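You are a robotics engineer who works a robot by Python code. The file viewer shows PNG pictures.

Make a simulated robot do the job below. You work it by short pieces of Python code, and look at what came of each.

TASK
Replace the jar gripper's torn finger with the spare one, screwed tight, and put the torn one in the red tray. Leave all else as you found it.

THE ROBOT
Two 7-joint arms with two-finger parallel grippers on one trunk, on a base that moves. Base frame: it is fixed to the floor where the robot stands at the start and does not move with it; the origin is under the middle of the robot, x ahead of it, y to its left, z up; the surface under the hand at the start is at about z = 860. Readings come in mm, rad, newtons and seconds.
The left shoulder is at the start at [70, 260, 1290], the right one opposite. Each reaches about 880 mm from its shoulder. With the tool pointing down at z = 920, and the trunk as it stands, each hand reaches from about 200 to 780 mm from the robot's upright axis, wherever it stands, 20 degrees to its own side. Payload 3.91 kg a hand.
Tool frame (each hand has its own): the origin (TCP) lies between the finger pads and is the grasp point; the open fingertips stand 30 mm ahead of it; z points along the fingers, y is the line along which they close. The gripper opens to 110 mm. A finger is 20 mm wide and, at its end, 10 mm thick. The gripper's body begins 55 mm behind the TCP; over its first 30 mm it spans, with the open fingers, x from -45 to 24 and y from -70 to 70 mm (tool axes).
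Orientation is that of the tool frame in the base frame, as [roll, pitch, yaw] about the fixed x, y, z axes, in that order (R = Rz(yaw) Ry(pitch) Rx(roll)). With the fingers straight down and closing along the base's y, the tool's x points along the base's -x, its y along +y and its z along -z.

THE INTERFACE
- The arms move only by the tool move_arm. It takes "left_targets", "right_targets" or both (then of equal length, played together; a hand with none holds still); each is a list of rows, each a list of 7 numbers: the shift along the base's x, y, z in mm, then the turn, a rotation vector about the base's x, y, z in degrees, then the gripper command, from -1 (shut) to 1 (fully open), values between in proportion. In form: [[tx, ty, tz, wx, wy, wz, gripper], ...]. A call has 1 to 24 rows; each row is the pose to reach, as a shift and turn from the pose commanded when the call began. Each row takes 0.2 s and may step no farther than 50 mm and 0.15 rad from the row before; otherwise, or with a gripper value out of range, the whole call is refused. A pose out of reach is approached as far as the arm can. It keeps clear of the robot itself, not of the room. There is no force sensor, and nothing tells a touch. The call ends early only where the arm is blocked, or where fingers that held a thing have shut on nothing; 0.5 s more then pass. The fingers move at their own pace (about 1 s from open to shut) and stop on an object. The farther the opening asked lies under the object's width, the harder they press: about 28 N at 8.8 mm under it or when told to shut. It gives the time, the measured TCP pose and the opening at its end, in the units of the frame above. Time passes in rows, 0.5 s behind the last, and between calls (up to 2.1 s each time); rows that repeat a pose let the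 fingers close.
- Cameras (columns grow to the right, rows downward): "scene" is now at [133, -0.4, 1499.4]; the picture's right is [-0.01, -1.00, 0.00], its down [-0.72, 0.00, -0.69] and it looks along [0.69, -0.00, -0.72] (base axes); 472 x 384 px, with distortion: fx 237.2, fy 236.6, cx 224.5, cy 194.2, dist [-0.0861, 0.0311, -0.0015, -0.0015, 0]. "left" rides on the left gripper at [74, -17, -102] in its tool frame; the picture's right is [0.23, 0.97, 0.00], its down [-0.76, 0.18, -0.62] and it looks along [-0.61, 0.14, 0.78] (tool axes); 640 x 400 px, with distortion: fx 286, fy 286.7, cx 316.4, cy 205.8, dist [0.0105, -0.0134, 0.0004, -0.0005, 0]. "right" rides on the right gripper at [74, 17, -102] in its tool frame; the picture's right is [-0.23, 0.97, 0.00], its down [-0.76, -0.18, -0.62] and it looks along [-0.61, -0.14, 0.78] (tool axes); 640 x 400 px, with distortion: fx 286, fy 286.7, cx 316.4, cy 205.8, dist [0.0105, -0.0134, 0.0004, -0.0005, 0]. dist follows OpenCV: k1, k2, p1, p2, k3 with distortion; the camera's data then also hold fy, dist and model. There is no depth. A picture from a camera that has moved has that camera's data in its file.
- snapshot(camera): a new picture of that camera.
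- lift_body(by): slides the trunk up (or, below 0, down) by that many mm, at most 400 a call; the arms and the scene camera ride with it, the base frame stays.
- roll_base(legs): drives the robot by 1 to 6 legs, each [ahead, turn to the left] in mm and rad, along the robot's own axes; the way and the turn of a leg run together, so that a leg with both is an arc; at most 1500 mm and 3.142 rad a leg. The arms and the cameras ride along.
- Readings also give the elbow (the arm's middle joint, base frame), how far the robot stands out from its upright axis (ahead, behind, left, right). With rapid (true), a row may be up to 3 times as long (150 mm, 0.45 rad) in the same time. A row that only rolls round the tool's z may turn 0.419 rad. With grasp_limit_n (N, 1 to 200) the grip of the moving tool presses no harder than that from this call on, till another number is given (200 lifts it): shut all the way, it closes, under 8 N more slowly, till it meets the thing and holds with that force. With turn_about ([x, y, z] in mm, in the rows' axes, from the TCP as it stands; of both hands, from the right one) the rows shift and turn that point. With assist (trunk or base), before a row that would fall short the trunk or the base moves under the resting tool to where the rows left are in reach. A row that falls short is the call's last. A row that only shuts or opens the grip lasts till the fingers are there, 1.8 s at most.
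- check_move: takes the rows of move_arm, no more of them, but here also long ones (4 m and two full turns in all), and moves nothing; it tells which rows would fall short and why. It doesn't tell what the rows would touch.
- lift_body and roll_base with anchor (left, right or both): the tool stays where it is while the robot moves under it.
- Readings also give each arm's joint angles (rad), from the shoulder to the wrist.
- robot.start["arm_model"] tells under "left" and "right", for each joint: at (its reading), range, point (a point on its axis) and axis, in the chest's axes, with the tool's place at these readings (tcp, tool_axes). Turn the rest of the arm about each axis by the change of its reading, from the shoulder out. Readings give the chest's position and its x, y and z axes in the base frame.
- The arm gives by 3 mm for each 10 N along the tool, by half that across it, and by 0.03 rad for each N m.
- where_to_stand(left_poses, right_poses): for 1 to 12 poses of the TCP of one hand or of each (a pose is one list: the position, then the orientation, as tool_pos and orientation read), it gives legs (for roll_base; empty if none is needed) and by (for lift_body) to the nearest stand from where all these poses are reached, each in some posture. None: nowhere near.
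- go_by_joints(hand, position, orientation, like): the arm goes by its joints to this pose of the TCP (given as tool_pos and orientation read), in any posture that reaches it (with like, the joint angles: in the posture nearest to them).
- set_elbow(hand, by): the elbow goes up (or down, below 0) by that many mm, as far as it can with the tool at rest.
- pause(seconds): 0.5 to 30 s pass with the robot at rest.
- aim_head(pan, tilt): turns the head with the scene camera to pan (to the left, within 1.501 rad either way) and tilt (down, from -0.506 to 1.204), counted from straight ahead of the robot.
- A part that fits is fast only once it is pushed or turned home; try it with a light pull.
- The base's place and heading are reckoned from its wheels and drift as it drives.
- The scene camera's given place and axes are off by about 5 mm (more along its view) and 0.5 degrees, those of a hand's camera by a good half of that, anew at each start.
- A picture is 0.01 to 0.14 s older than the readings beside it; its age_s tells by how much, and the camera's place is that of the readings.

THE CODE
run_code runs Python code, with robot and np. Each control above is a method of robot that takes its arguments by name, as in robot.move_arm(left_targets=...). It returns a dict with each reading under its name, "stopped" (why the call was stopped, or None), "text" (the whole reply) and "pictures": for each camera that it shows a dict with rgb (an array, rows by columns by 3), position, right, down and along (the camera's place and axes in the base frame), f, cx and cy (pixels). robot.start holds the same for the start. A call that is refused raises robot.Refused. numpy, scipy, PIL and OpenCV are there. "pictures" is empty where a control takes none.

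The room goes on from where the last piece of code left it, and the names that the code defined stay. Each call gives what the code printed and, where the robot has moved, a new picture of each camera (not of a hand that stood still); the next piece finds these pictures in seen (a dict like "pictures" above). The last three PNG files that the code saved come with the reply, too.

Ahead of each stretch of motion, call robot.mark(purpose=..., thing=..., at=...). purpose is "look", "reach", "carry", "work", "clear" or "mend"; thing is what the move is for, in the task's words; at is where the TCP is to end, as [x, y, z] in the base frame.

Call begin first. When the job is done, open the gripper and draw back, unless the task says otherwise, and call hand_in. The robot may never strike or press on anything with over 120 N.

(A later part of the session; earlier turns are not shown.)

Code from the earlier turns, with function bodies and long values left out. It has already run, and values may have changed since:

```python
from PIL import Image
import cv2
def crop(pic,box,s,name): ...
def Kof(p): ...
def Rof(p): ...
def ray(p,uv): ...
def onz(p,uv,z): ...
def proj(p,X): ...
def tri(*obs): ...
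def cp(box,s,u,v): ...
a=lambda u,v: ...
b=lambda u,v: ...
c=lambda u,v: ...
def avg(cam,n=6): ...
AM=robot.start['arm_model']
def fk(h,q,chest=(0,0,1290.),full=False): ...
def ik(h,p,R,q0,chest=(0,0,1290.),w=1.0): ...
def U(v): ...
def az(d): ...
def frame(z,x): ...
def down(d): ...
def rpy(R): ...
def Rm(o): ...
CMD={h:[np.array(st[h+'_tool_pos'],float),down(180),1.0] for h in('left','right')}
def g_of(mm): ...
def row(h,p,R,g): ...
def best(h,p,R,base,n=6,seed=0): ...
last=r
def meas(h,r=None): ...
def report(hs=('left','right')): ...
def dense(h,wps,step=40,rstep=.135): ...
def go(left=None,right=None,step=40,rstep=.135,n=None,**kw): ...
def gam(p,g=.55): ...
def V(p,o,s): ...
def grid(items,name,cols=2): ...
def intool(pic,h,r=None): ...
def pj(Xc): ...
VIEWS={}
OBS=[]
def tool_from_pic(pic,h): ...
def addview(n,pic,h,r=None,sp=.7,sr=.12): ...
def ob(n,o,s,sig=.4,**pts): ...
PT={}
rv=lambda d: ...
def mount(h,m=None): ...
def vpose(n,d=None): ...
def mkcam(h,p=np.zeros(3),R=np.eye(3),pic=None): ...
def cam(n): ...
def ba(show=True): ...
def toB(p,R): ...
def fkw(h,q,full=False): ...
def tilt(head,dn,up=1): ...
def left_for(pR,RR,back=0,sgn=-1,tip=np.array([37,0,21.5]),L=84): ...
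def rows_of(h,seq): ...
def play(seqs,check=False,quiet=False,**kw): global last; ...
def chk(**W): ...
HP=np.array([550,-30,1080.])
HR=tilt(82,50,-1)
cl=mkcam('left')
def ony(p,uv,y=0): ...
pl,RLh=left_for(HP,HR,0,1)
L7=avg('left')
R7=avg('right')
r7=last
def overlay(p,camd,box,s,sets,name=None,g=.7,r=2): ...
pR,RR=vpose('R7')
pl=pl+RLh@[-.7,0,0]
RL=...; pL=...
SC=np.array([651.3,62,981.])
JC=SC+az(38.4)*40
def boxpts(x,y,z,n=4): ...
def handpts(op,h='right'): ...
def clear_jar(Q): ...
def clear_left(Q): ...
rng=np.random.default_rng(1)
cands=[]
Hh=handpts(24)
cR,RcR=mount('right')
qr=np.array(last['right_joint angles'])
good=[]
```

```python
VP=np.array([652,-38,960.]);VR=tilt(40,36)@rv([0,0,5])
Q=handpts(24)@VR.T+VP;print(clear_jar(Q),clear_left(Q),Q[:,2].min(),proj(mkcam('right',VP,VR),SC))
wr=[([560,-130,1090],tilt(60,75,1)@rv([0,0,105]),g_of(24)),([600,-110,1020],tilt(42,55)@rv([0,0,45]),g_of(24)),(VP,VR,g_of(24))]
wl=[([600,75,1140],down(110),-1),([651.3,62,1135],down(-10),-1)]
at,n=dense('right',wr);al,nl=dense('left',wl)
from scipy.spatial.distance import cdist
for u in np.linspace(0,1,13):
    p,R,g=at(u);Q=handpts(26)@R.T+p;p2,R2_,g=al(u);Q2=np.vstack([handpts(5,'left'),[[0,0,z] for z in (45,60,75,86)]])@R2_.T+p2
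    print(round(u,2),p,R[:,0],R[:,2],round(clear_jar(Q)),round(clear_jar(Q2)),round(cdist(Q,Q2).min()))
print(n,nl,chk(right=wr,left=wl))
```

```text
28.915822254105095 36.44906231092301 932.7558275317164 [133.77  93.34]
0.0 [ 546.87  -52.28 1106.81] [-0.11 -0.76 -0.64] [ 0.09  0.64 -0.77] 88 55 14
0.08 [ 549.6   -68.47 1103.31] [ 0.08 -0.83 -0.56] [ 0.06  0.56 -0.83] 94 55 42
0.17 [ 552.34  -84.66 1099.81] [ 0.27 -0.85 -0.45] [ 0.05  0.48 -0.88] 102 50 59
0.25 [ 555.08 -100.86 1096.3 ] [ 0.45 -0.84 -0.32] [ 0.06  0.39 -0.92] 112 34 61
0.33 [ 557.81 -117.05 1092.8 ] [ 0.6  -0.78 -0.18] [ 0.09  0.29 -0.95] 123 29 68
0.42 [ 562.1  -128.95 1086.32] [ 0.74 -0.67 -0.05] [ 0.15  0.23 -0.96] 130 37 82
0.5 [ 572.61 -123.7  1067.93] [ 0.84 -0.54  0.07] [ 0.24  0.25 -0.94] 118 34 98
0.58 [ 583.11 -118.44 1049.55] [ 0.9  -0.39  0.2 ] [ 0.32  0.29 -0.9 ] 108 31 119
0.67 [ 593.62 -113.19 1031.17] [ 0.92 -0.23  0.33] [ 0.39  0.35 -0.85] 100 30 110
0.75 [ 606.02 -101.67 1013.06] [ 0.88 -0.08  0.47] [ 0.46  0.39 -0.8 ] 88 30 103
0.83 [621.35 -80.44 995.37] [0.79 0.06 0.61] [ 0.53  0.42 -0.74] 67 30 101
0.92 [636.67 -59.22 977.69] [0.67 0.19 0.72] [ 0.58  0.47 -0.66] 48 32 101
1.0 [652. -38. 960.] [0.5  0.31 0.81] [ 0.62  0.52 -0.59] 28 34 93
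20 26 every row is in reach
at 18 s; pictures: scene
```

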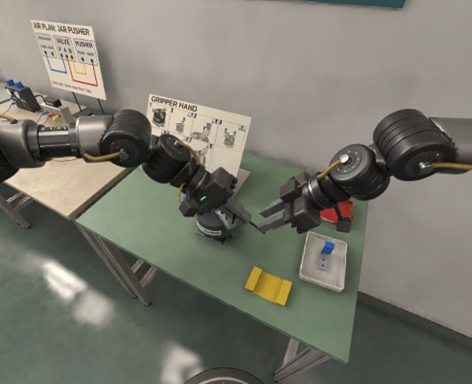

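```python
robot.mark(purpose='carry',thing='hex key',at=[651,62,1135])
go(right=wr,left=wl,rstep=.147)
def shot(tag,n=6,hs=('left','right')):
    for h in hs:
        nm=h[0].upper()+str(tag);pic=avg(h,n);globals()[nm]=pic;addview(nm,pic,h,last)
def around(n,X,w=30,h=None):
    u=proj(cam(n),X).round().astype(int);h=h or w;return (int(u[0]-w),int(u[1]-h),int(u[0]+w),int(u[1]+h))
shot(10)
bl=around('L10',SC,85,70);br=around('R10',SC,100,80);print(bl,br)
crop(gam(L10,.7),bl,7,'a.png');crop(gam(R10,.7),br,6,'b.png')
```

```text
left pos [ 655.    60.3 1132.9] err [ 3.7 -1.7 -2.1] rot err deg [0.07 0.22 0.2 ] open 4.7 q [ 2.13 -0.14 -2.24  1.37 -0.92  0.69 -0.29]
right pos [654.1 -38.6 959.2] err [ 2.1 -0.6 -0.8] rot err deg [-0.21  0.09  0.09] open 23.9 q [ 1.26  0.66 -1.85  2.03 -0.17 -0.82 -1.44]
chest [96.5, 5.0, 1289.2] t 22.9 stopped None
(229, 24, 399, 164) (29, 17, 229, 177)
at 23 s; pictures: scene, right, left, a.png, b.png
```

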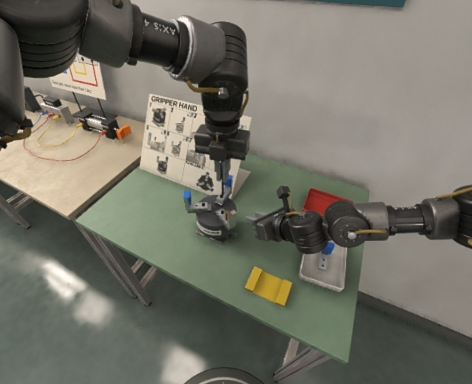

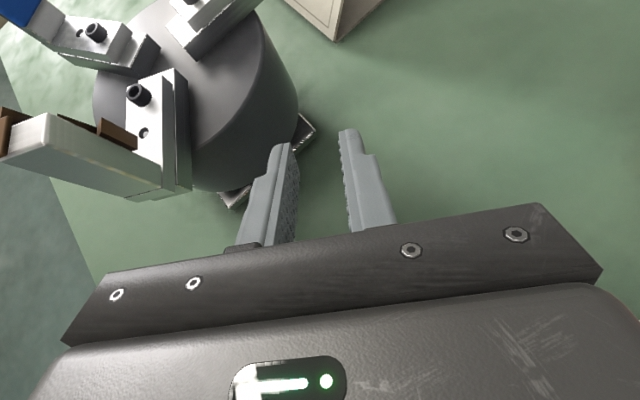

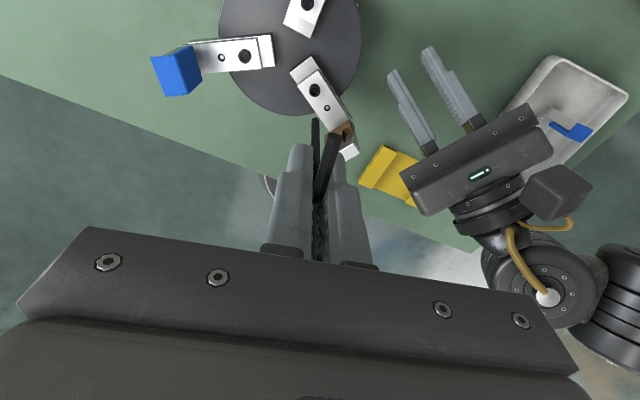

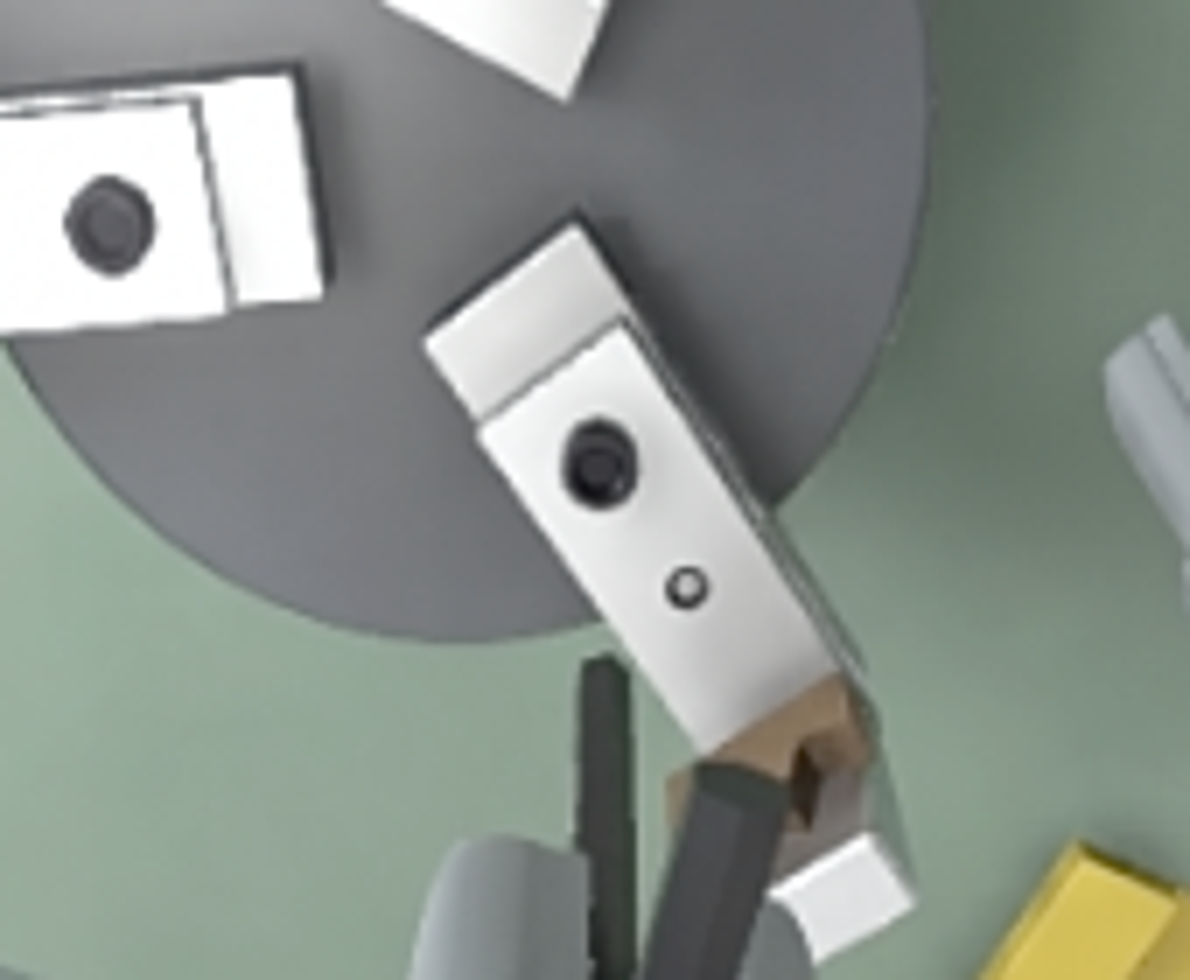

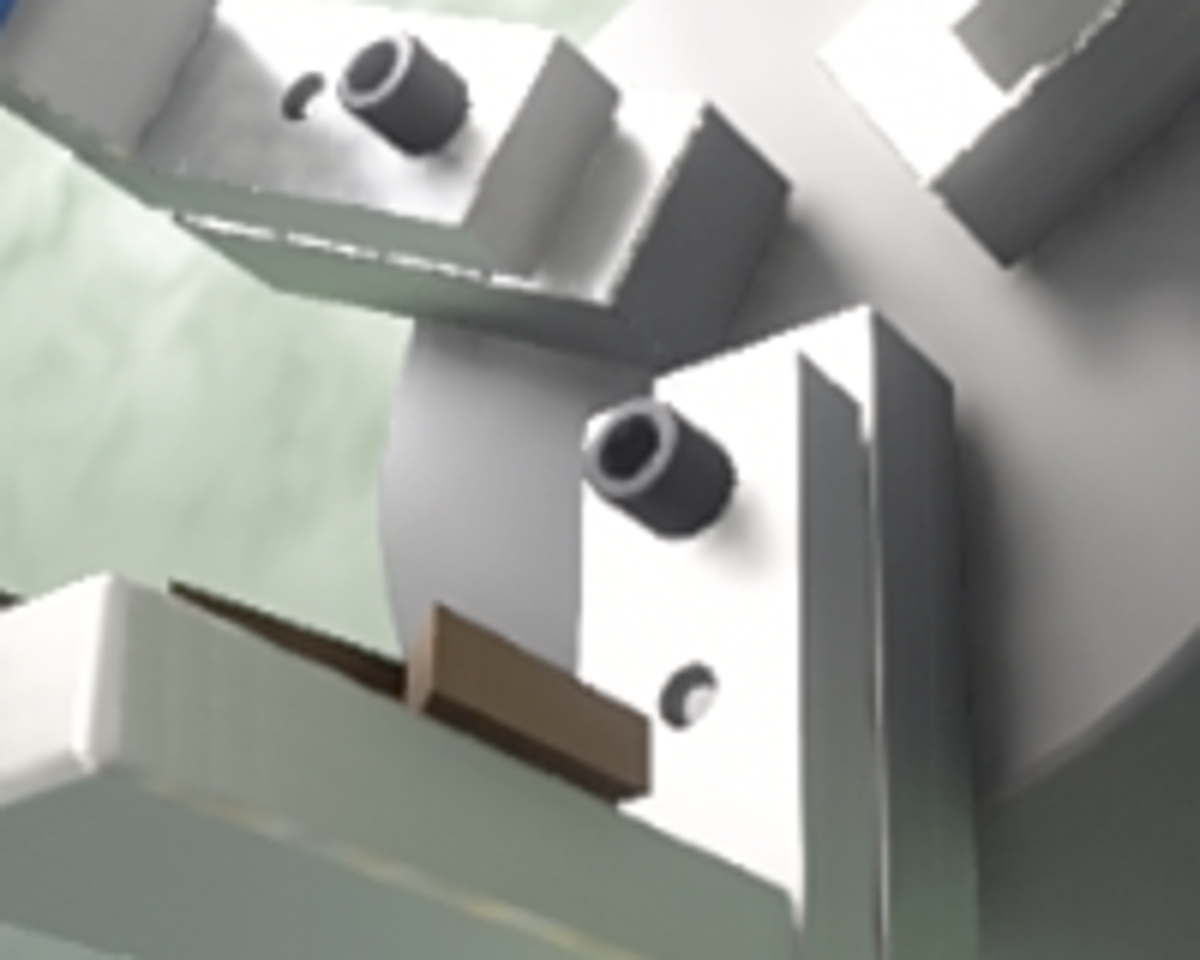

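```python
print(tool_from_pic(L10,'left')[0],meas('left')[0],tool_from_pic(seen['left'],'left')[0],fkw('left',last['left_joint angles'])[0]);print(tool_from_pic(R10,'right')[0],meas('right')[0],tool_from_pic(seen['right'],'right')[0])
ob('L10',(229,24),7,.5,screw=(599,473),pin=(686,587),c1=(621,320),c2=(476,433),j1=(576,224),j2=(423,343),jf=(567,103),t1=(916,901),t2=(868,833),jl=(324,297),jl2=(292,74),scl=(106,231))
ob('R10',(29,17),6,.5,screw=(631,449),pin=(689,696),c1=(799,349),j1=(870,305),j2=(654,381),jf=(818,55),jl=(611,304),jl2=(705,100),scl=(375,69))
ob('L0',(75,25),7,.5,scl=(925,660))
ba(show=['screw','pin','c1','c2','j1','j2','t1','t2','scl'])
def rect(n,C,half=8,res=.04,pic=None,camd=None):
    g=np.arange(-half,half,res);X,Y=np.meshgrid(g,-g);Q=np.c_[X.ravel(),Y.ravel(),0*X.ravel()]+C
    uv=proj(camd or cam(n),Q).reshape(len(g),len(g),2).astype(np.float32)
    return cv2.remap((pic or VIEWS[n]['pic'])['rgb'],uv[...,0],uv[...,1],cv2.INTER_LANCZOS4)
ims=[rect(n,PT['screw']) for n in('R10','L10','L6')]+[rect(n,PT['scl']) for n in('R10','L10','L0')]
ims=[np.clip(i.astype(float)*k,0,255).astype(np.uint8) for i,k in zip(ims,(1.3,2,3.5,1.2,1.6,4))]
Image.fromarray(np.vstack([np.hstack(ims[:3]),np.hstack(ims[3:])])).save('a.png')
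```

```text
[ 655.42   60.71 1133.66] [ 655.    60.3 1132.9] [ 655.42   60.71 1133.66] [ 652.76   61.17 1133.46]
[654.82 -40.29 961.59] [654.1 -38.6 959.2] [654.82 -40.29 961.59]
rms 1.09 L [ 2.52  0.59  2.28  0.06 -0.26 -0.16] [0.44 0.47 0.43 0.14 0.14 0.14] R [-0.04 -0.61 -2.16  0.29 -0.54 -0.07] [0.52 0.5  0.44 0.15 0.18 0.15]
bad [('L0', 'jf', [-1.0, 4.8]), ('R6', 'jf', [-4.6, 1.3]), ('L10', 'jf', [-4.4, 0.3]), ('R10', 'jf', [0.0, 1.6])] tool [ 0.5 -1.1  0.3  0.4 -0.1 -0.9 -0.2  1.2  0.5 -1.   1.   1.9 -1.3 -0.7  0.1 -0.6 -0.2  0.7  0.5 -0.6 -0.4  0.6  1.6 -0.9 -0.8 -0.5 -0.9  0.6]
R0 [-0.2   0.54  0.11  0.   -0.01 -0.16]
R1 [ 0.93  0.71  0.08  0.06 -0.04  0.05]
R2 [ 0.03 -0.1   0.21  0.   -0.01  0.05]
R3 [ 0.18  0.26 -0.36 -0.01  0.   -0.02]
L0 [ 1.76  0.04  0.14  0.   -0.04 -0.12]
L6 [ 0.18  0.26 -0.5  -0.01  0.01  0.03]
R6 [ 0.9  -0.8   0.53  0.   -0.05 -0.09]
L10 [-0.53  0.07  0.24  0.01  0.03  0.04]
R10 [-1.16 -0.01 -0.42 -0.03  0.01  0.04]
screw [653.18  61.95 980.15] [0.52 0.5  0.66]
pin [637.79  49.43 974.39] [0.51 0.49 0.68]
c1 [668.9   59.83 974.47] [0.54 0.51 0.68]
c2 [655.2   77.08 974.87] [0.58 0.53 0.88]
j1 [677.63  65.84 966.4 ] [0.55 0.52 0.7 ]
j2 [662.87  84.65 966.46] [0.54 0.53 0.7 ]
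t1 [ 619.53   21.92 1022.04] [0.54 0.51 0.62]
t2 [ 627.67   28.97 1021.96] [0.55 0.51 0.64]
scl [676.15 119.5  980.16] [0.57 0.62 0.72]
at 23 s; pictures: a.png
```

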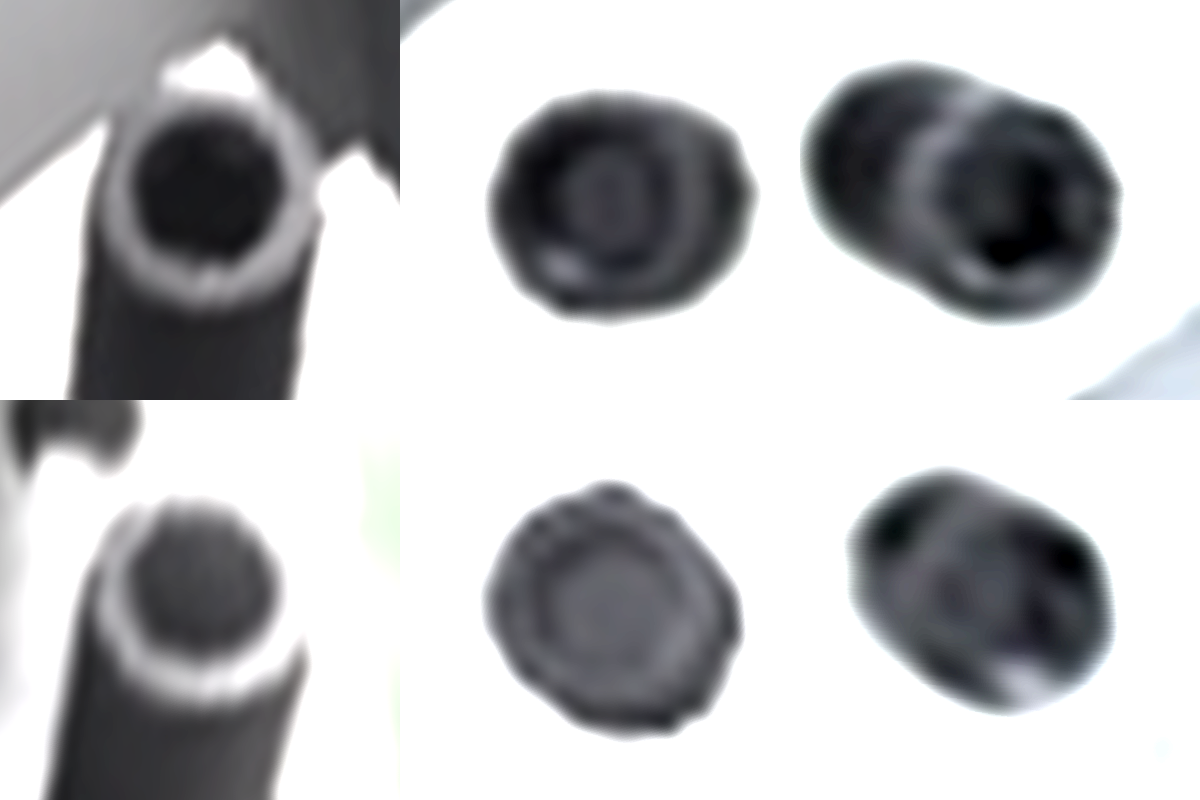

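```python
OBS[:]=[o for o in OBS if not(o[0]=='R6' and o[1]=='jf')];ba(show=['screw','pin','c1','c2'])
from scipy.ndimage import map_coordinates
def hexfit(n,C):
    im=VIEWS[n]['pic']['rgb'].astype(float).mean(2);cd=cam(n);th=np.radians(np.arange(0,360,5));rr=np.arange(1.5,4.2,.02);out=[]
    for t in th:
        uv=proj(cd,C+np.outer(rr,[np.cos(t),np.sin(t),0]));v=map_coordinates(im,[uv[:,1],uv[:,0]],order=3);out.append(rr[np.argmax(v>v[:10].mean()+38)])
    A=np.array([np.ones_like(th)]+[f(k*th) for k in range(1,9) for f in(np.cos,np.sin)]).T;c_=np.linalg.lstsq(A,out,rcond=None)[0]
    print('r',c_[0].round(2),'ctr',c_[1:3],'amps',np.hypot(c_[1::2],c_[2::2]),'corner at',np.degrees(np.arctan2(c_[12],c_[11]))/6)
hexfit('R10',PT['screw']);hexfit('R10',PT['scl'])
SC=PT['screw'].copy()
tgt=np.array([SC[0]-1.5,SC[1]+.5,1076])
robot.mark(purpose='carry',thing='hex key',at=tgt.tolist())
go(left=[(tgt,down(-140),-1)],rstep=.147)
shot(11);bl=around('L11',SC,45,45);br=around('R11',SC,50,50);print(bl,br)
crop(gam(L11,.7),bl,11,'a.png');crop(gam(R11,.7),br,10,'b.png')
```

```text
rms 0.89 L [ 2.52  0.59  2.27  0.05 -0.25 -0.14] [0.44 0.47 0.43 0.14 0.14 0.14] R [-0.2  -0.77 -2.24  0.25 -0.47 -0.1 ] [0.51 0.5  0.44 0.15 0.18 0.15]
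bad [('L0', 'jf', [-2.9, 5.1]), ('L10', 'jf', [-2.3, 0.5])] tool [ 0.4 -1.1  0.2  0.4 -0.1 -0.9 -0.2  1.2  0.5 -1.   1.   1.9 -1.3 -0.7  0.1 -0.6 -0.2  0.7  0.5 -0.6 -0.4  0.5  1.6 -0.9 -0.8 -0.5 -0.9  0.6]
R0 [ 0.08  0.34  0.14 -0.   -0.02 -0.17]
R1 [ 1.18  0.61  0.08  0.05 -0.05  0.05]
R2 [-0.08 -0.1   0.2   0.   -0.01  0.04]
R3 [ 0.15  0.32 -0.38 -0.01  0.01 -0.02]
L0 [ 2.01  0.11  0.18  0.01 -0.04 -0.19]
L6 [ 0.14  0.27 -0.49 -0.01  0.02  0.03]
R6 [ 1.07 -0.48  0.26 -0.01 -0.04 -0.05]
L10 [-0.54  0.11  0.21  0.01  0.02  0.03]
R10 [-1.1  -0.32 -0.19 -0.01  0.01  0.04]
screw [653.23  61.96 980.15] [0.52 0.5  0.65]
pin [637.83  49.45 974.35] [0.51 0.49 0.67]
c1 [668.9   59.86 974.41] [0.53 0.51 0.66]
c2 [655.22  77.09 974.83] [0.58 0.53 0.87]
r 2.9 ctr [0.28 0.42] amps [0.51 0.04 0.01 0.06 0.03 0.02 0.02 0.01] corner at 14.829436386663316
r 2.77 ctr [0.01 0.54] amps [0.54 0.04 0.07 0.02 0.02 0.02 0.02 0.02] corner at -11.427724968605204
left pos [ 653.2   60.  1075. ] err [ 1.47 -2.46 -1.  ] rot err deg [0.07 0.06 0.14] open 4.7 q [ 2.04 -0.15 -2.28  1.39 -0.86  0.59 -2.52]
chest [96.7, 4.6, 1290.6] t 26.6 stopped None
(272, 73, 362, 163) (84, 44, 184, 144)
at 27 s; pictures: scene, left, a.png, b.png
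```

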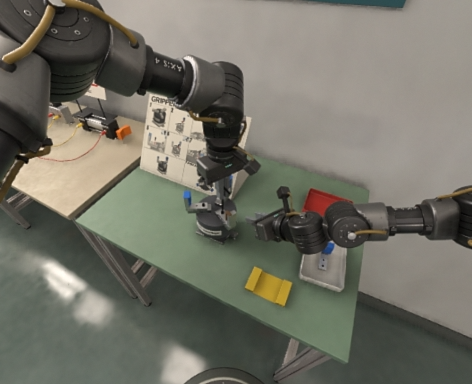

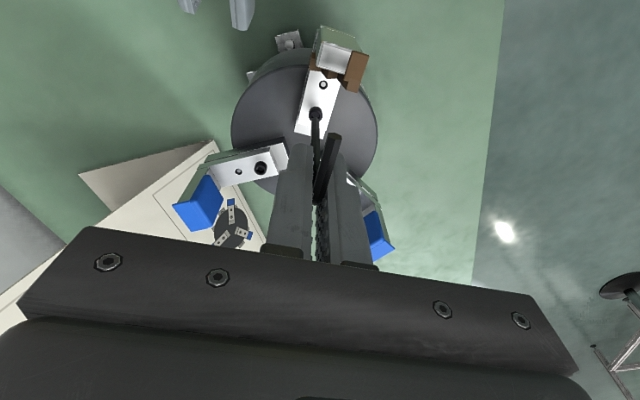

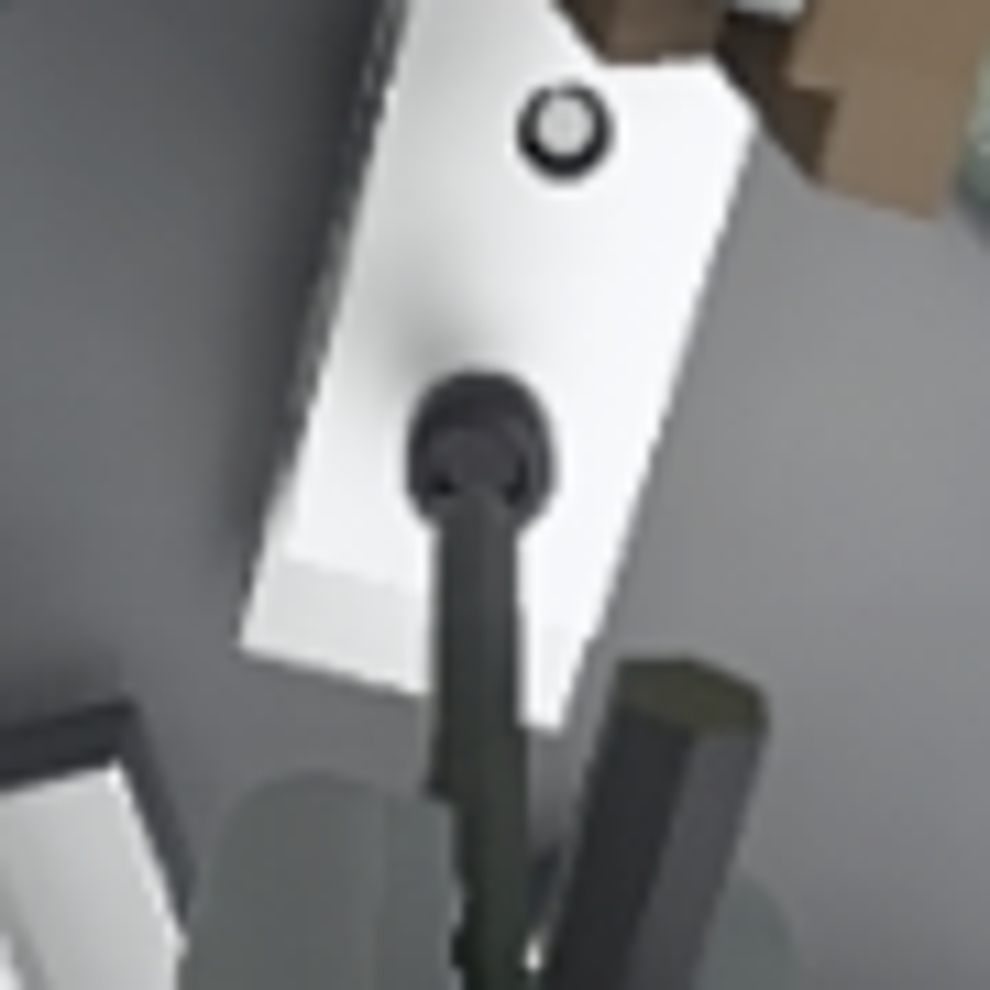

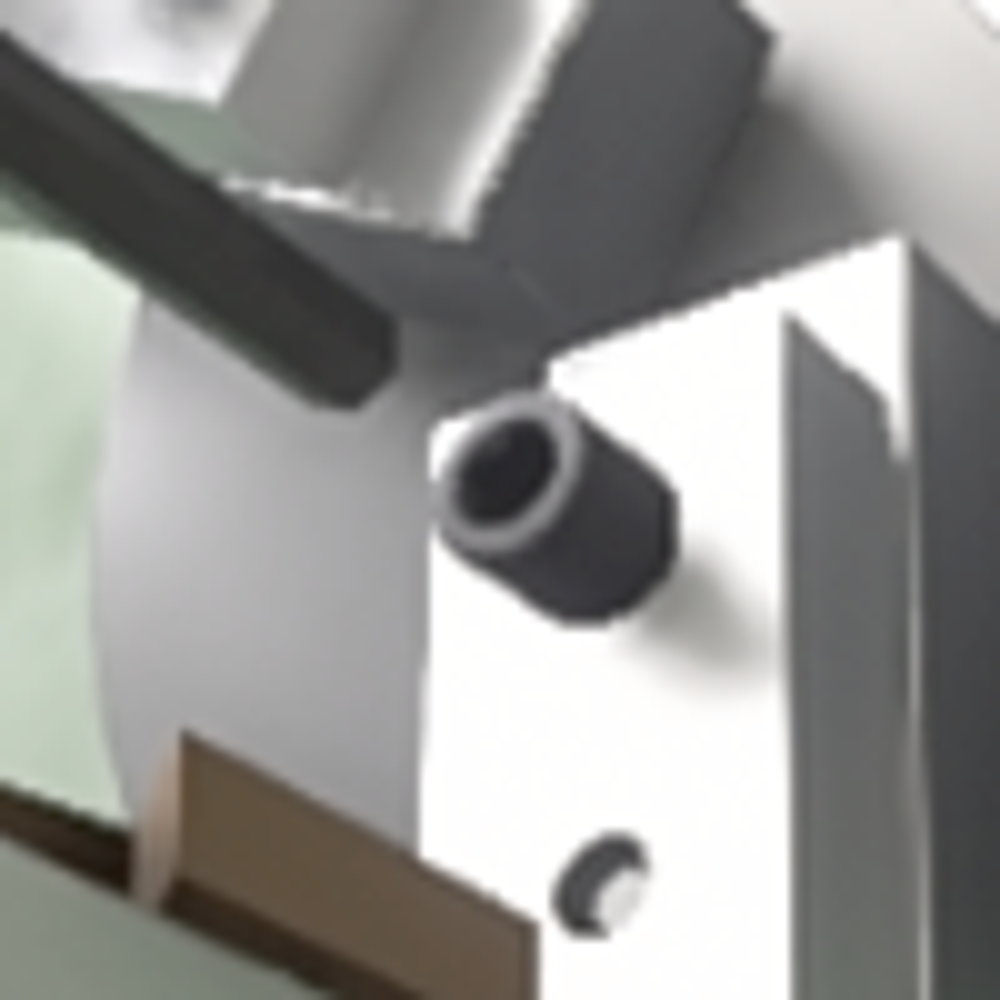

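```python
OBS[:]=[o for o in OBS if not(o[0]=='L0' and o[1]=='jf')]
ob('L11',(272,73),11,.5,screw=(480,468),pin=(565,133),c1=(238,648),c2=(560,730))
ob('R11',(84,44),10,.5,screw=(508,470),pin=(602,885),c1=(786,308),j1=(905,233),j2=(549,357),c2=(430,428))
ba(show=['screw','pin','c1','c2','j1','j2']);SC=PT['screw'].copy()
def circ(C,r,n=48,R=np.eye(3)): t=np.linspace(0,2*np.pi,n+1);return np.array(C)+(np.c_[r*np.cos(t),r*np.sin(t),0*t])@R.T
def draw(pic,camd,box,s,sets,g=.7):
    rgb=np.pad(gam(pic,g),((100,100),(100,100),(0,0)))
    im=cv2.resize(rgb[box[1]+100:box[3]+100,box[0]+100:box[2]+100],None,fx=s,fy=s,interpolation=cv2.INTER_CUBIC)
    for lines,col in zip(sets,[(255,0,0),(0,255,0),(0,140,255),(255,255,0)]):
        for Lx in lines:
            u=(proj(camd,Lx)-box[:2]+.5)*s-.5;cv2.polylines(im,[(u*16).round().astype(np.int32)],False,col,1,cv2.LINE_AA,4)
    return im
def keylines(T,R,up=25):
    H=circ(T,2.887,6,R);return [H]+[np.array([h_,h_-R[:,2]*up]) for h_ in H[:6]]
def screwlines(S): return [circ(S,4.5),circ(S,3),circ(S-[0,0,6],4.5)]
cl=mkcam('left');cr=mkcam('right')
apex=cp((229,24),7,610,651)
for z in (85,86,87,88): print(z,onz(cl,apex,z)-[2.8,0,0])
pL,RL=vpose('L11');tipuv=proj(cl,onz(cl,apex,86.5)-[2.8,0,0])
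T,e=tri((cam('L11'),tipuv),(cam('R11'),cp((84,44),10,343,358)));print(T,e,T-SC,'in tool',RL.T@(T-pL));TIP=onz(cl,tipuv,(RL.T@(T-pL))[2]);T=pL+RL@TIP
ims=[draw(L11,cam('L11'),around('L11',SC,22),14,[keylines(T,RL),screwlines(SC)]),draw(R11,cam('R11'),around('R11',SC+[0,0,4],22),14,[keylines(T,RL),screwlines(SC)]),
 draw(L10,cl,(293,100,337,144),14,[keylines(TIP,np.eye(3))]),draw(L10,cam('L10'),around('L10',SC,22),14,[[],screwlines(SC)])]
Image.fromarray(np.vstack([np.hstack(ims[:2]),np.hstack(ims[2:])])).save('a.png')
```

```text
rms 1.22 L [ 2.2   0.41  2.35 -0.04 -0.16 -0.15] [0.43 0.47 0.42 0.14 0.14 0.13] R [-0.33 -0.68 -2.56  0.27 -0.38 -0.11] [0.5  0.5  0.44 0.15 0.17 0.14]
bad [('L11', 'screw', [-0.8, 2.7]), ('L11', 'pin', [-1.1, 1.8]), ('L11', 'c1', [2.2, -6.3]), ('L11', 'c2', [1.8, -6.1])] tool [ 0.6 -1.3  0.3  0.2 -0.4 -0.9 -0.4  1.2  0.6 -1.1  1.   1.8 -1.4 -0.8 -0.2 -0.6 -0.5  0.8  0.7 -0.7 -0.3  0.5  1.5 -1.  -0.7 -0.6 -0.8  0.6]
R0 [ 0.51  0.46  0.17  0.   -0.03 -0.18]
R1 [ 1.58  0.73  0.11  0.07 -0.06  0.04]
R2 [-0.07 -0.13  0.17  0.   -0.01  0.04]
R3 [ 0.19  0.4  -0.48 -0.01  0.01 -0.03]
L0 [ 2.8  -0.58  0.13  0.01 -0.05 -0.16]
L6 [ 0.41  0.26 -0.06 -0.02 -0.    0.04]
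R6 [ 1.37 -0.49  0.45  0.   -0.05 -0.05]
L10 [-0.32  0.17  0.15  0.01  0.    0.01]
R10 [-0.58 -0.75  0.04  0.   -0.    0.02]
L11 [-0.58  0.93 -0.56  0.03  0.05  0.03]
R11 [-0.62 -0.5  -0.11  0.01 -0.02  0.02]
screw [653.66  61.78 980.34] [0.42 0.47 0.58]
pin [638.14  49.32 974.44] [0.4  0.45 0.59]
c1 [669.47  59.79 974.52] [0.43 0.48 0.59]
c2 [655.87  77.01 975.01] [0.45 0.49 0.61]
j1 [678.15  65.75 966.56] [0.44 0.49 0.61]
j2 [663.52  84.53 966.69] [0.44 0.51 0.61]
85 [ 0.92 -0.33 85.  ]
86 [ 0.54 -0.24 86.  ]
87 [ 0.17 -0.15 87.  ]
88 [-0.21 -0.06 88.  ]
[653.02  60.43 990.11] [0.75, 0.75] [-0.64 -1.35  9.77] in tool [ 0.47 -0.8  84.59]
at 27 s; pictures: a.png
```

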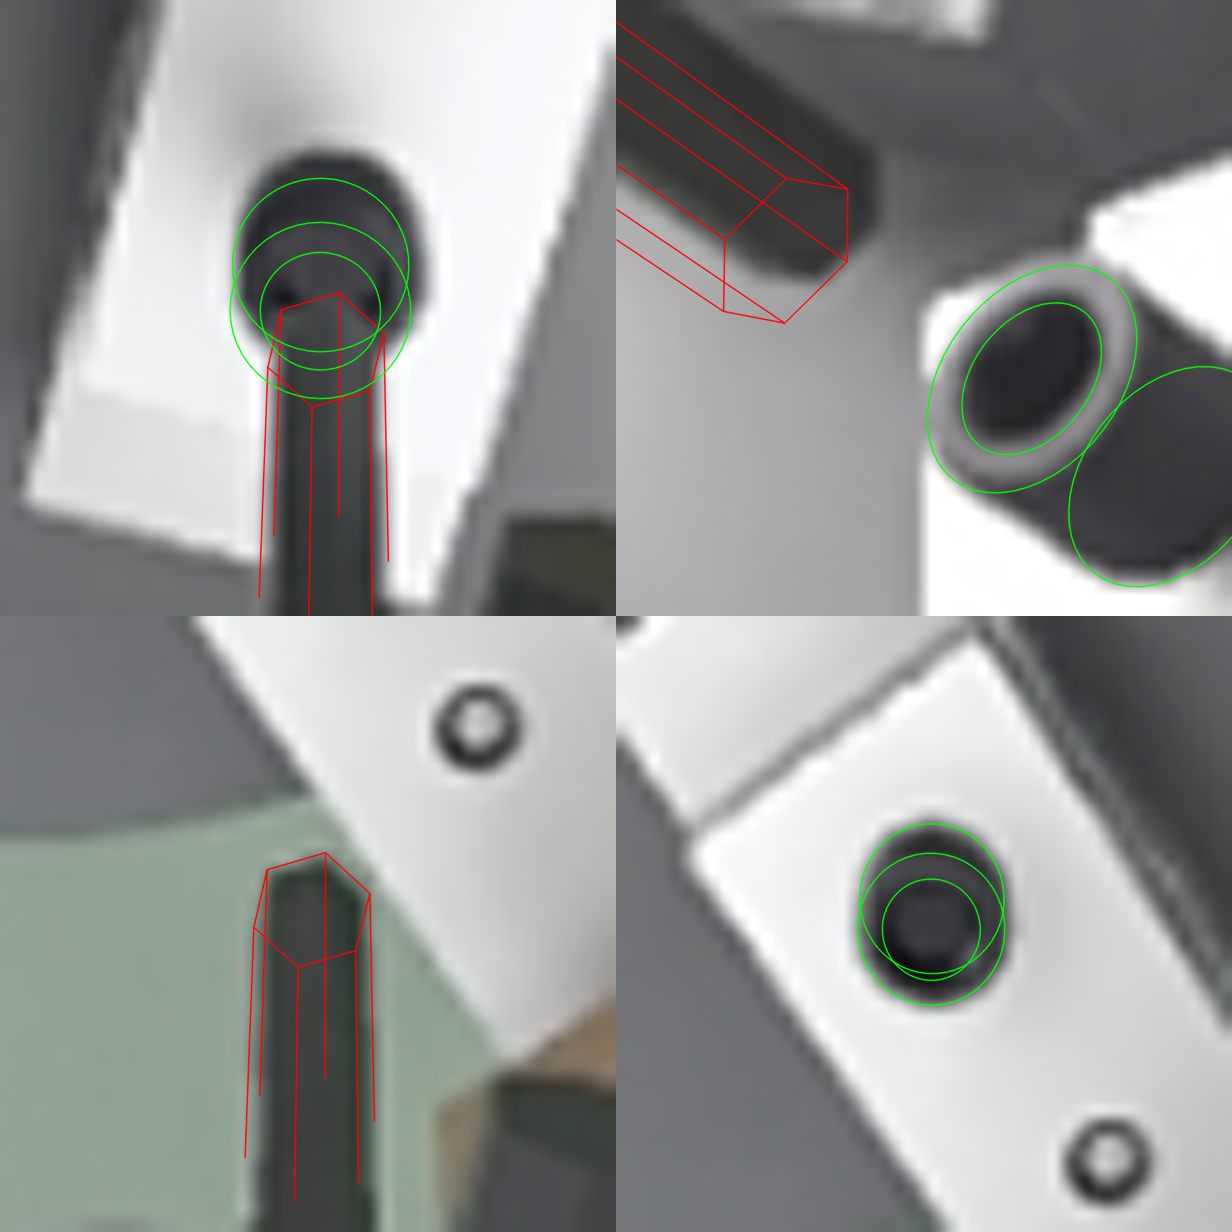

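```python
OBS[:]=[o for o in OBS if not(o[0]=='L11' and o[1] in('c1','c2'))]
ob('L11',(272,73),11,.5,j1=(238,648),j2=(560,730))
ba(show=['screw','pin','c1','c2','j1','j2']);SC=PT['screw'].copy()
cl=mkcam('left');cr=mkcam('right')
pL,RL=vpose('L11');tipuv=proj(cl,onz(cl,apex,86.5)-[2.8,0,0])+[0,.3]
T,e=tri((cam('L11'),tipuv),(cam('R11'),cp((84,44),10,343,358)));print(T,e,T-SC,'in tool',RL.T@(T-pL));TIP=onz(cl,tipuv,(RL.T@(T-pL))[2]);T=pL+RL@TIP;print(TIP,T-SC)
ims=[draw(L11,cam('L11'),around('L11',SC,22),14,[keylines(T,RL),screwlines(SC)]),draw(R11,cam('R11'),around('R11',SC+[0,0,4],22),14,[keylines(T,RL),screwlines(SC)])]
Image.fromarray(np.hstack(ims)).save('a.png')
hexfit('R11',SC+[.3,.4,0])
```

```text
rms 0.55 L [ 2.39  0.49  2.36 -0.01 -0.23 -0.13] [0.43 0.46 0.42 0.14 0.14 0.13] R [-0.3  -0.76 -2.39  0.27 -0.42 -0.14] [0.5  0.5  0.43 0.15 0.17 0.14]
bad [] tool [ 0.5 -1.3  0.2  0.2 -0.2 -0.8 -0.3  1.3  0.6 -1.2  1.   1.8 -1.3 -0.8 -0.1 -0.6 -0.4  0.7  0.6 -0.8 -0.3  0.4  1.6 -1.  -0.8 -0.6 -0.8  0.5]
R0 [ 0.33  0.36  0.15  0.   -0.03 -0.18]
R1 [ 1.37  0.67  0.09  0.06 -0.06  0.04]
R2 [-0.08 -0.16  0.2   0.   -0.01  0.04]
R3 [ 0.16  0.33 -0.4  -0.01  0.01 -0.03]
L0 [ 2.17 -0.46  0.04  0.01 -0.03 -0.14]
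L6 [ 0.16  0.13 -0.34 -0.02  0.02  0.03]
R6 [ 1.17 -0.56  0.21 -0.01 -0.04 -0.05]
L10 [-0.41  0.03  0.09  0.    0.01  0.01]
R10 [-0.73 -0.57 -0.11 -0.01  0.01  0.03]
L11 [ 0.23  1.22  0.38  0.05 -0.01  0.01]
R11 [-0.81 -0.34 -0.27 -0.01 -0.02  0.04]
screw [653.56  61.66 980.27] [0.4  0.46 0.57]
pin [638.08  49.34 974.34] [0.38 0.43 0.59]
c1 [669.01  59.69 974.34] [0.42 0.48 0.59]
c2 [655.31  76.9  974.73] [0.43 0.49 0.6 ]
j1 [677.89  65.72 966.42] [0.42 0.48 0.6 ]
j2 [663.27  84.43 966.53] [0.42 0.49 0.61]
[653.67  61.36 989.54] [0.06, 0.06] [ 0.12 -0.3   9.28] in tool [ 0.27 -0.17 86.1 ]
[ 0.22 -0.21 86.1 ] [ 0.17 -0.29  9.28]
r 2.97 ctr [-0.16 -0.18] amps [0.24 0.02 0.03 0.01 0.02 0.03 0.02 0.01] corner at -13.07249147048705
at 27 s; pictures: a.png
```

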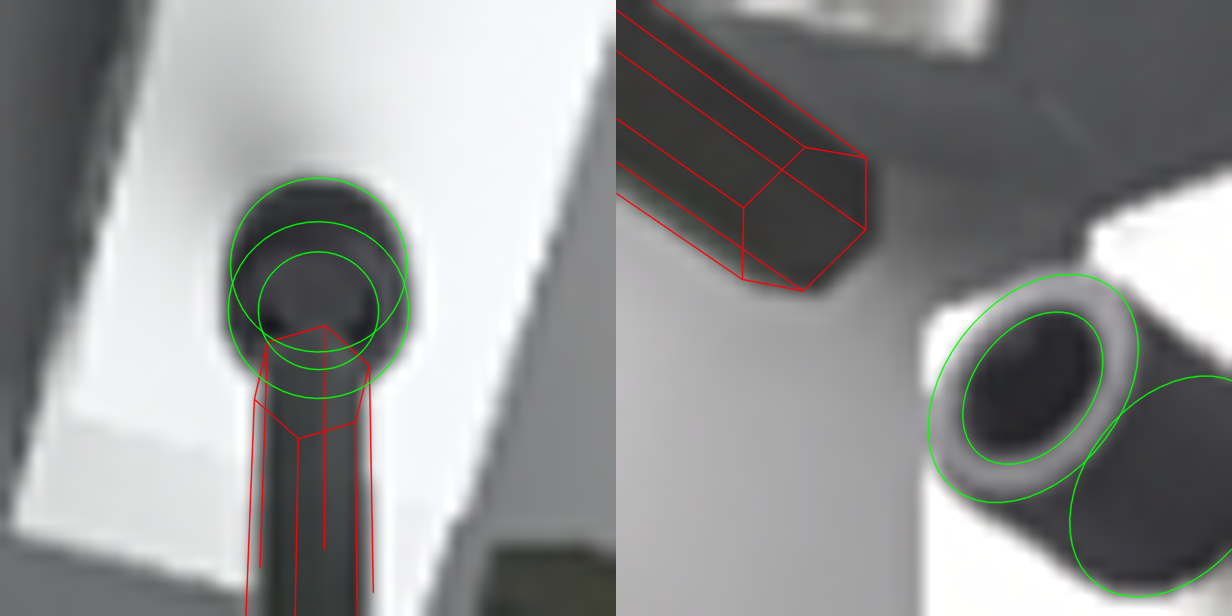

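```python
def gray(p): return p['rgb'].astype(np.float32).mean(2)
def shift_view(n,X,uv):
    o,d=ray(cam(n),uv);v=X-o;VIEWS[n]['d']=VIEWS[n]['d']+np.r_[v-d*(v@d),0,0,0]
def match(imA,imB,m):
    r=cv2.matchTemplate(imB,imA[m:-m,m:-m],cv2.TM_CCOEFF_NORMED);j,i=np.unravel_index(r.argmax(),r.shape);return np.array([i-m,j-m],float),float(r.max())
def align(n,ref,X,half=8):
    A_=rect(ref,X,half,.05).astype(np.float32).mean(2);B_=rect(n,X,half,.05).astype(np.float32).mean(2)
    d,sc=match(A_,B_,70);shift_view(n,X,proj(cam(n),X+[d[0]*.05,-d[1]*.05,0]));return round(sc,2)
def side(n,C,w=14,lo=-14,hi=22,res=.05,g=.7,ticks=True):
    cd=cam(n);f=U((C-cd['position'])*[1,1,0]);e=np.cross(f,[0,0,1.])
    X,Z=np.meshgrid(np.arange(-w,w,res),np.arange(hi,lo,-res));Q=C+np.outer(X.ravel(),e)+np.outer(Z.ravel(),[0,0,1])
    uv=proj(cd,Q).reshape(*X.shape,2).astype(np.float32);im=cv2.remap(gam(VIEWS[n]['pic'],g),uv[...,0],uv[...,1],cv2.INTER_CUBIC)
    if ticks:
        for z in range(int(lo)+1,int(hi)):
            for x in (-4.5,0,4.5): cv2.circle(im,(int((x+w)/res),int((hi-z)/res)),3 if z==0 else 2 if z%5==0 else 1,(255,0,0) if z else (0,255,0),-1)
    return im,e
def keylat(n,z0=8,z1=20):
    im,e=side(n,SC,7,z0,z1,ticks=False);pr=im.astype(float).mean((0,2));gr=np.gradient(pr);x=np.arange(-7,7,.05)
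    a_,b_=x[gr[:140].argmin()],x[140+gr[140:].argmax()];return (a_+b_)/2,b_-a_,e
def look(tag,dz=0,name='a.png'):
    shot(tag,4);Ln,Rn='L%s'%tag,'R%s'%tag
    s1=align(Ln,'L11',PT['pin']);s2=align(Rn,'R11',PT['pin'])
    pL,RL=vpose(Ln);T=pL+RL@TIP;lat,wd,e=keylat(Rn,8+dz,20+dz)
    print('match',s1,s2,VIEWS[Ln]['d'][:3],VIEWS[Rn]['d'][:3],'tip-screw',T-SC,'lat pred %.2f seen %.2f width %.2f'%((T-SC)@e,lat,wd),e)
    S=SC+[0,0,dz]
    ims=[draw(VIEWS[Ln]['pic'],cam(Ln),(295,95,345,155),12,[keylines(T,RL)[:1],screwlines(S)[::2],[circ(PT['pin'],3)]]),side(Rn,SC)[0]]
    Image.fromarray(np.hstack(ims)).save(name);return T-SC
p=CMD['left'][0]+[-.1,.3,-7.5]
robot.mark(purpose='carry',thing='hex key',at=p.tolist())
go(left=[(p,down(-140),-1)],n=2);look(12)
```

```text
left pos [ 654.2   62.1 1067. ] err [ 2.57 -0.66 -1.5 ] rot err deg [0.03 0.1  0.08] open 4.7 q [ 2.02 -0.15 -2.29  1.39 -0.85  0.57 -2.52]
chest [96.8, 4.5, 1290.6] t 27.4 stopped None
match 0.97 1.0 [0.43 0.27 0.13] [-0.89 -0.25 -0.35] tip-screw [0.64 0.43 0.62] lat pred 0.58 seen 0.62 width 5.55 [ 0.99 -0.13  0.  ]
at 27 s; pictures: scene, left, a.png
```

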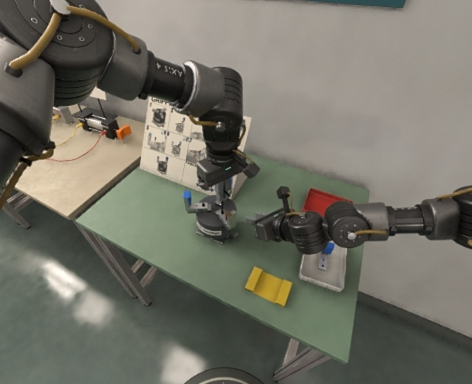

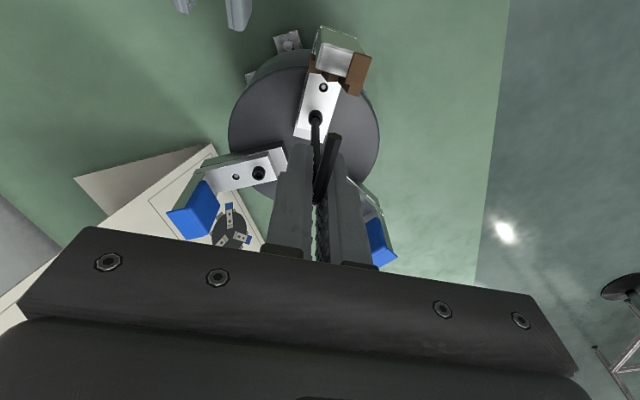

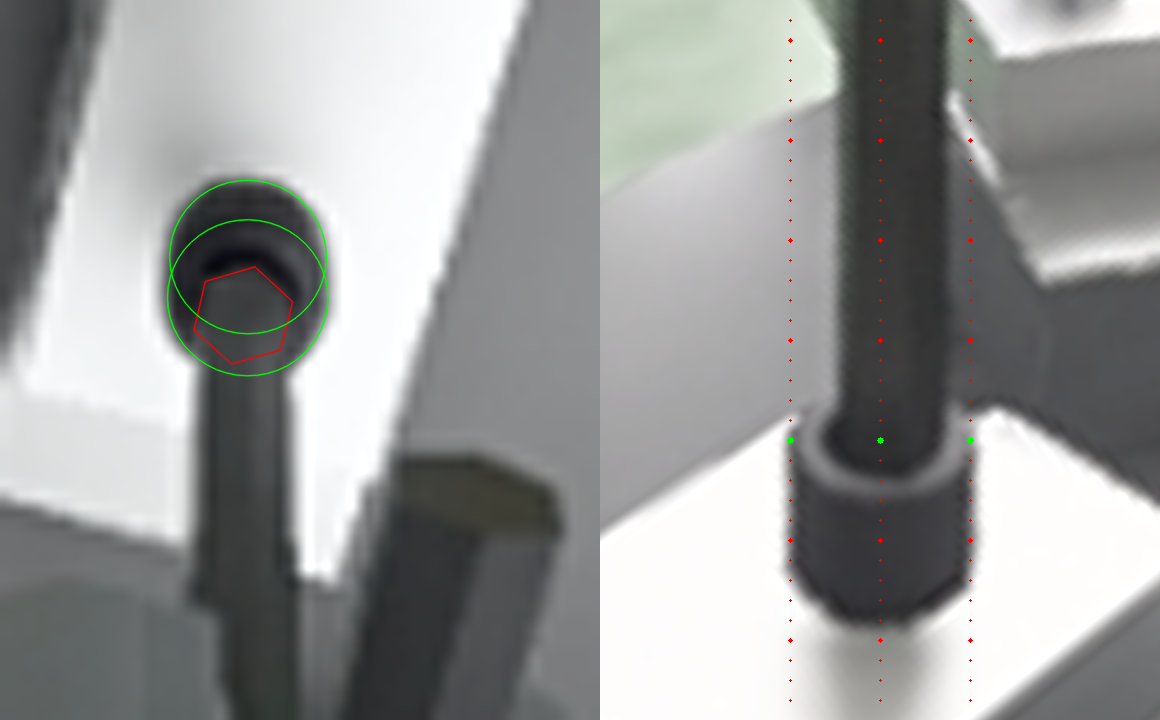

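```python
p=CMD['left'][0]+[-.7,-.5,0]
robot.mark(purpose='work',thing='hex key into the screw',at=(p+[0,0,-4]).tolist())
play({'left':[(p+[0,0,z],down(-140),-1) for z in (0,-1.3,-2.7,-4)]});look(13)
```

```text
left pos [ 653.8   61.1 1063.7] err [ 2.87 -1.16 -0.8 ] rot err deg [0.11 0.01 0.08] open 4.7 q [ 2.02 -0.15 -2.29  1.39 -0.85  0.57 -2.52]
chest [96.7, 4.5, 1290.5] t 28.5 stopped None
match 0.96 1.0 [0.22 0.46 0.15] [-0.89 -0.25 -0.35] tip-screw [-0.13 -0.21 -2.17] lat pred -0.10 seen 0.10 width 5.50 [ 0.99 -0.13  0.  ]
at 29 s; pictures: scene, left, a.png
```

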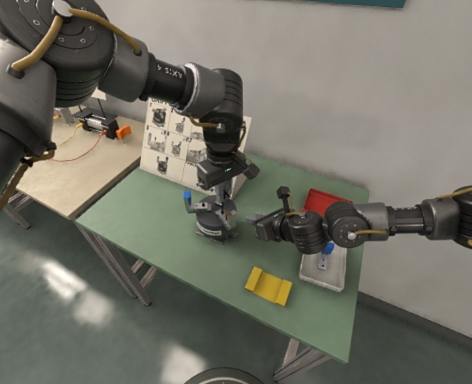

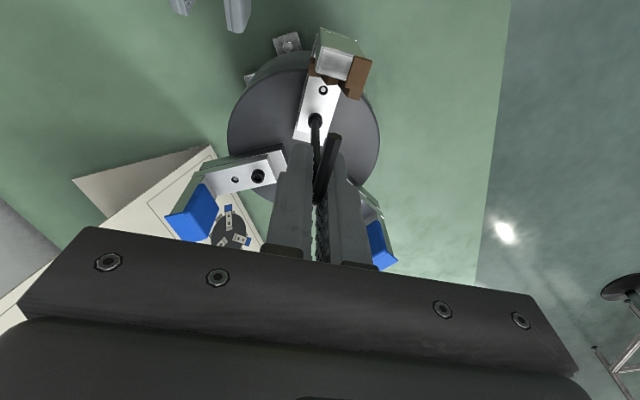

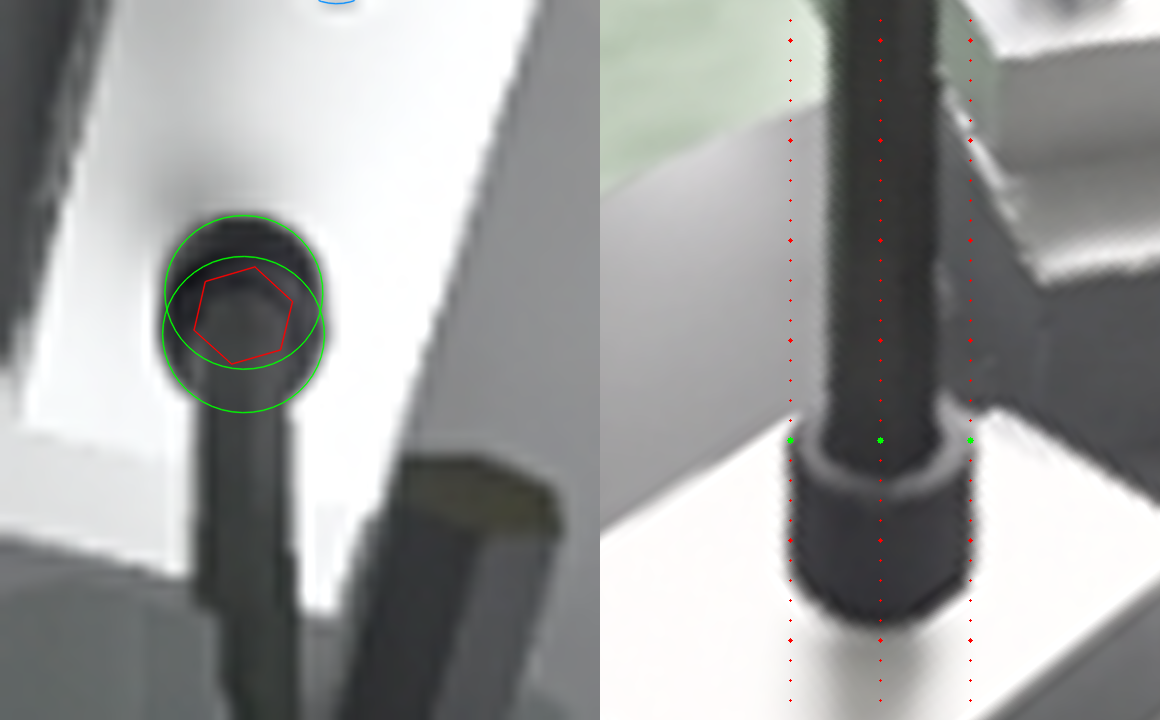

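```python
p=CMD['left'][0]+[0,0,-2.5];PK=p.copy()
robot.mark(purpose='work',thing='loosen the screw',at=p.tolist())
play({'left':[(p,down(y),-1) for y in (-140,-135,-130,-125,-120)]});look(14)
grid([(gam(L13),(290,100,360,220),6),(gam(L14),(290,100,360,220),6)],'b.png')
```

```text
left pos [ 653.7   60.8 1063.5] err [ 2.77 -1.46  1.5 ] rot err deg [0.3  0.06 0.08] open 4.7 q [ 1.98 -0.14 -2.23  1.36 -0.94  0.54 -2.22]
chest [96.4, 4.7, 1290.6] t 29.9 stopped None
match 0.91 0.99 [-0.31  0.82  0.25] [-0.99 -0.21 -0.3 ] tip-screw [-0.04 -0.06 -2.89] lat pred -0.03 seen 0.10 width 5.60 [ 0.99 -0.13  0.  ]
at 30 s; pictures: scene, left, a.png, b.png
```

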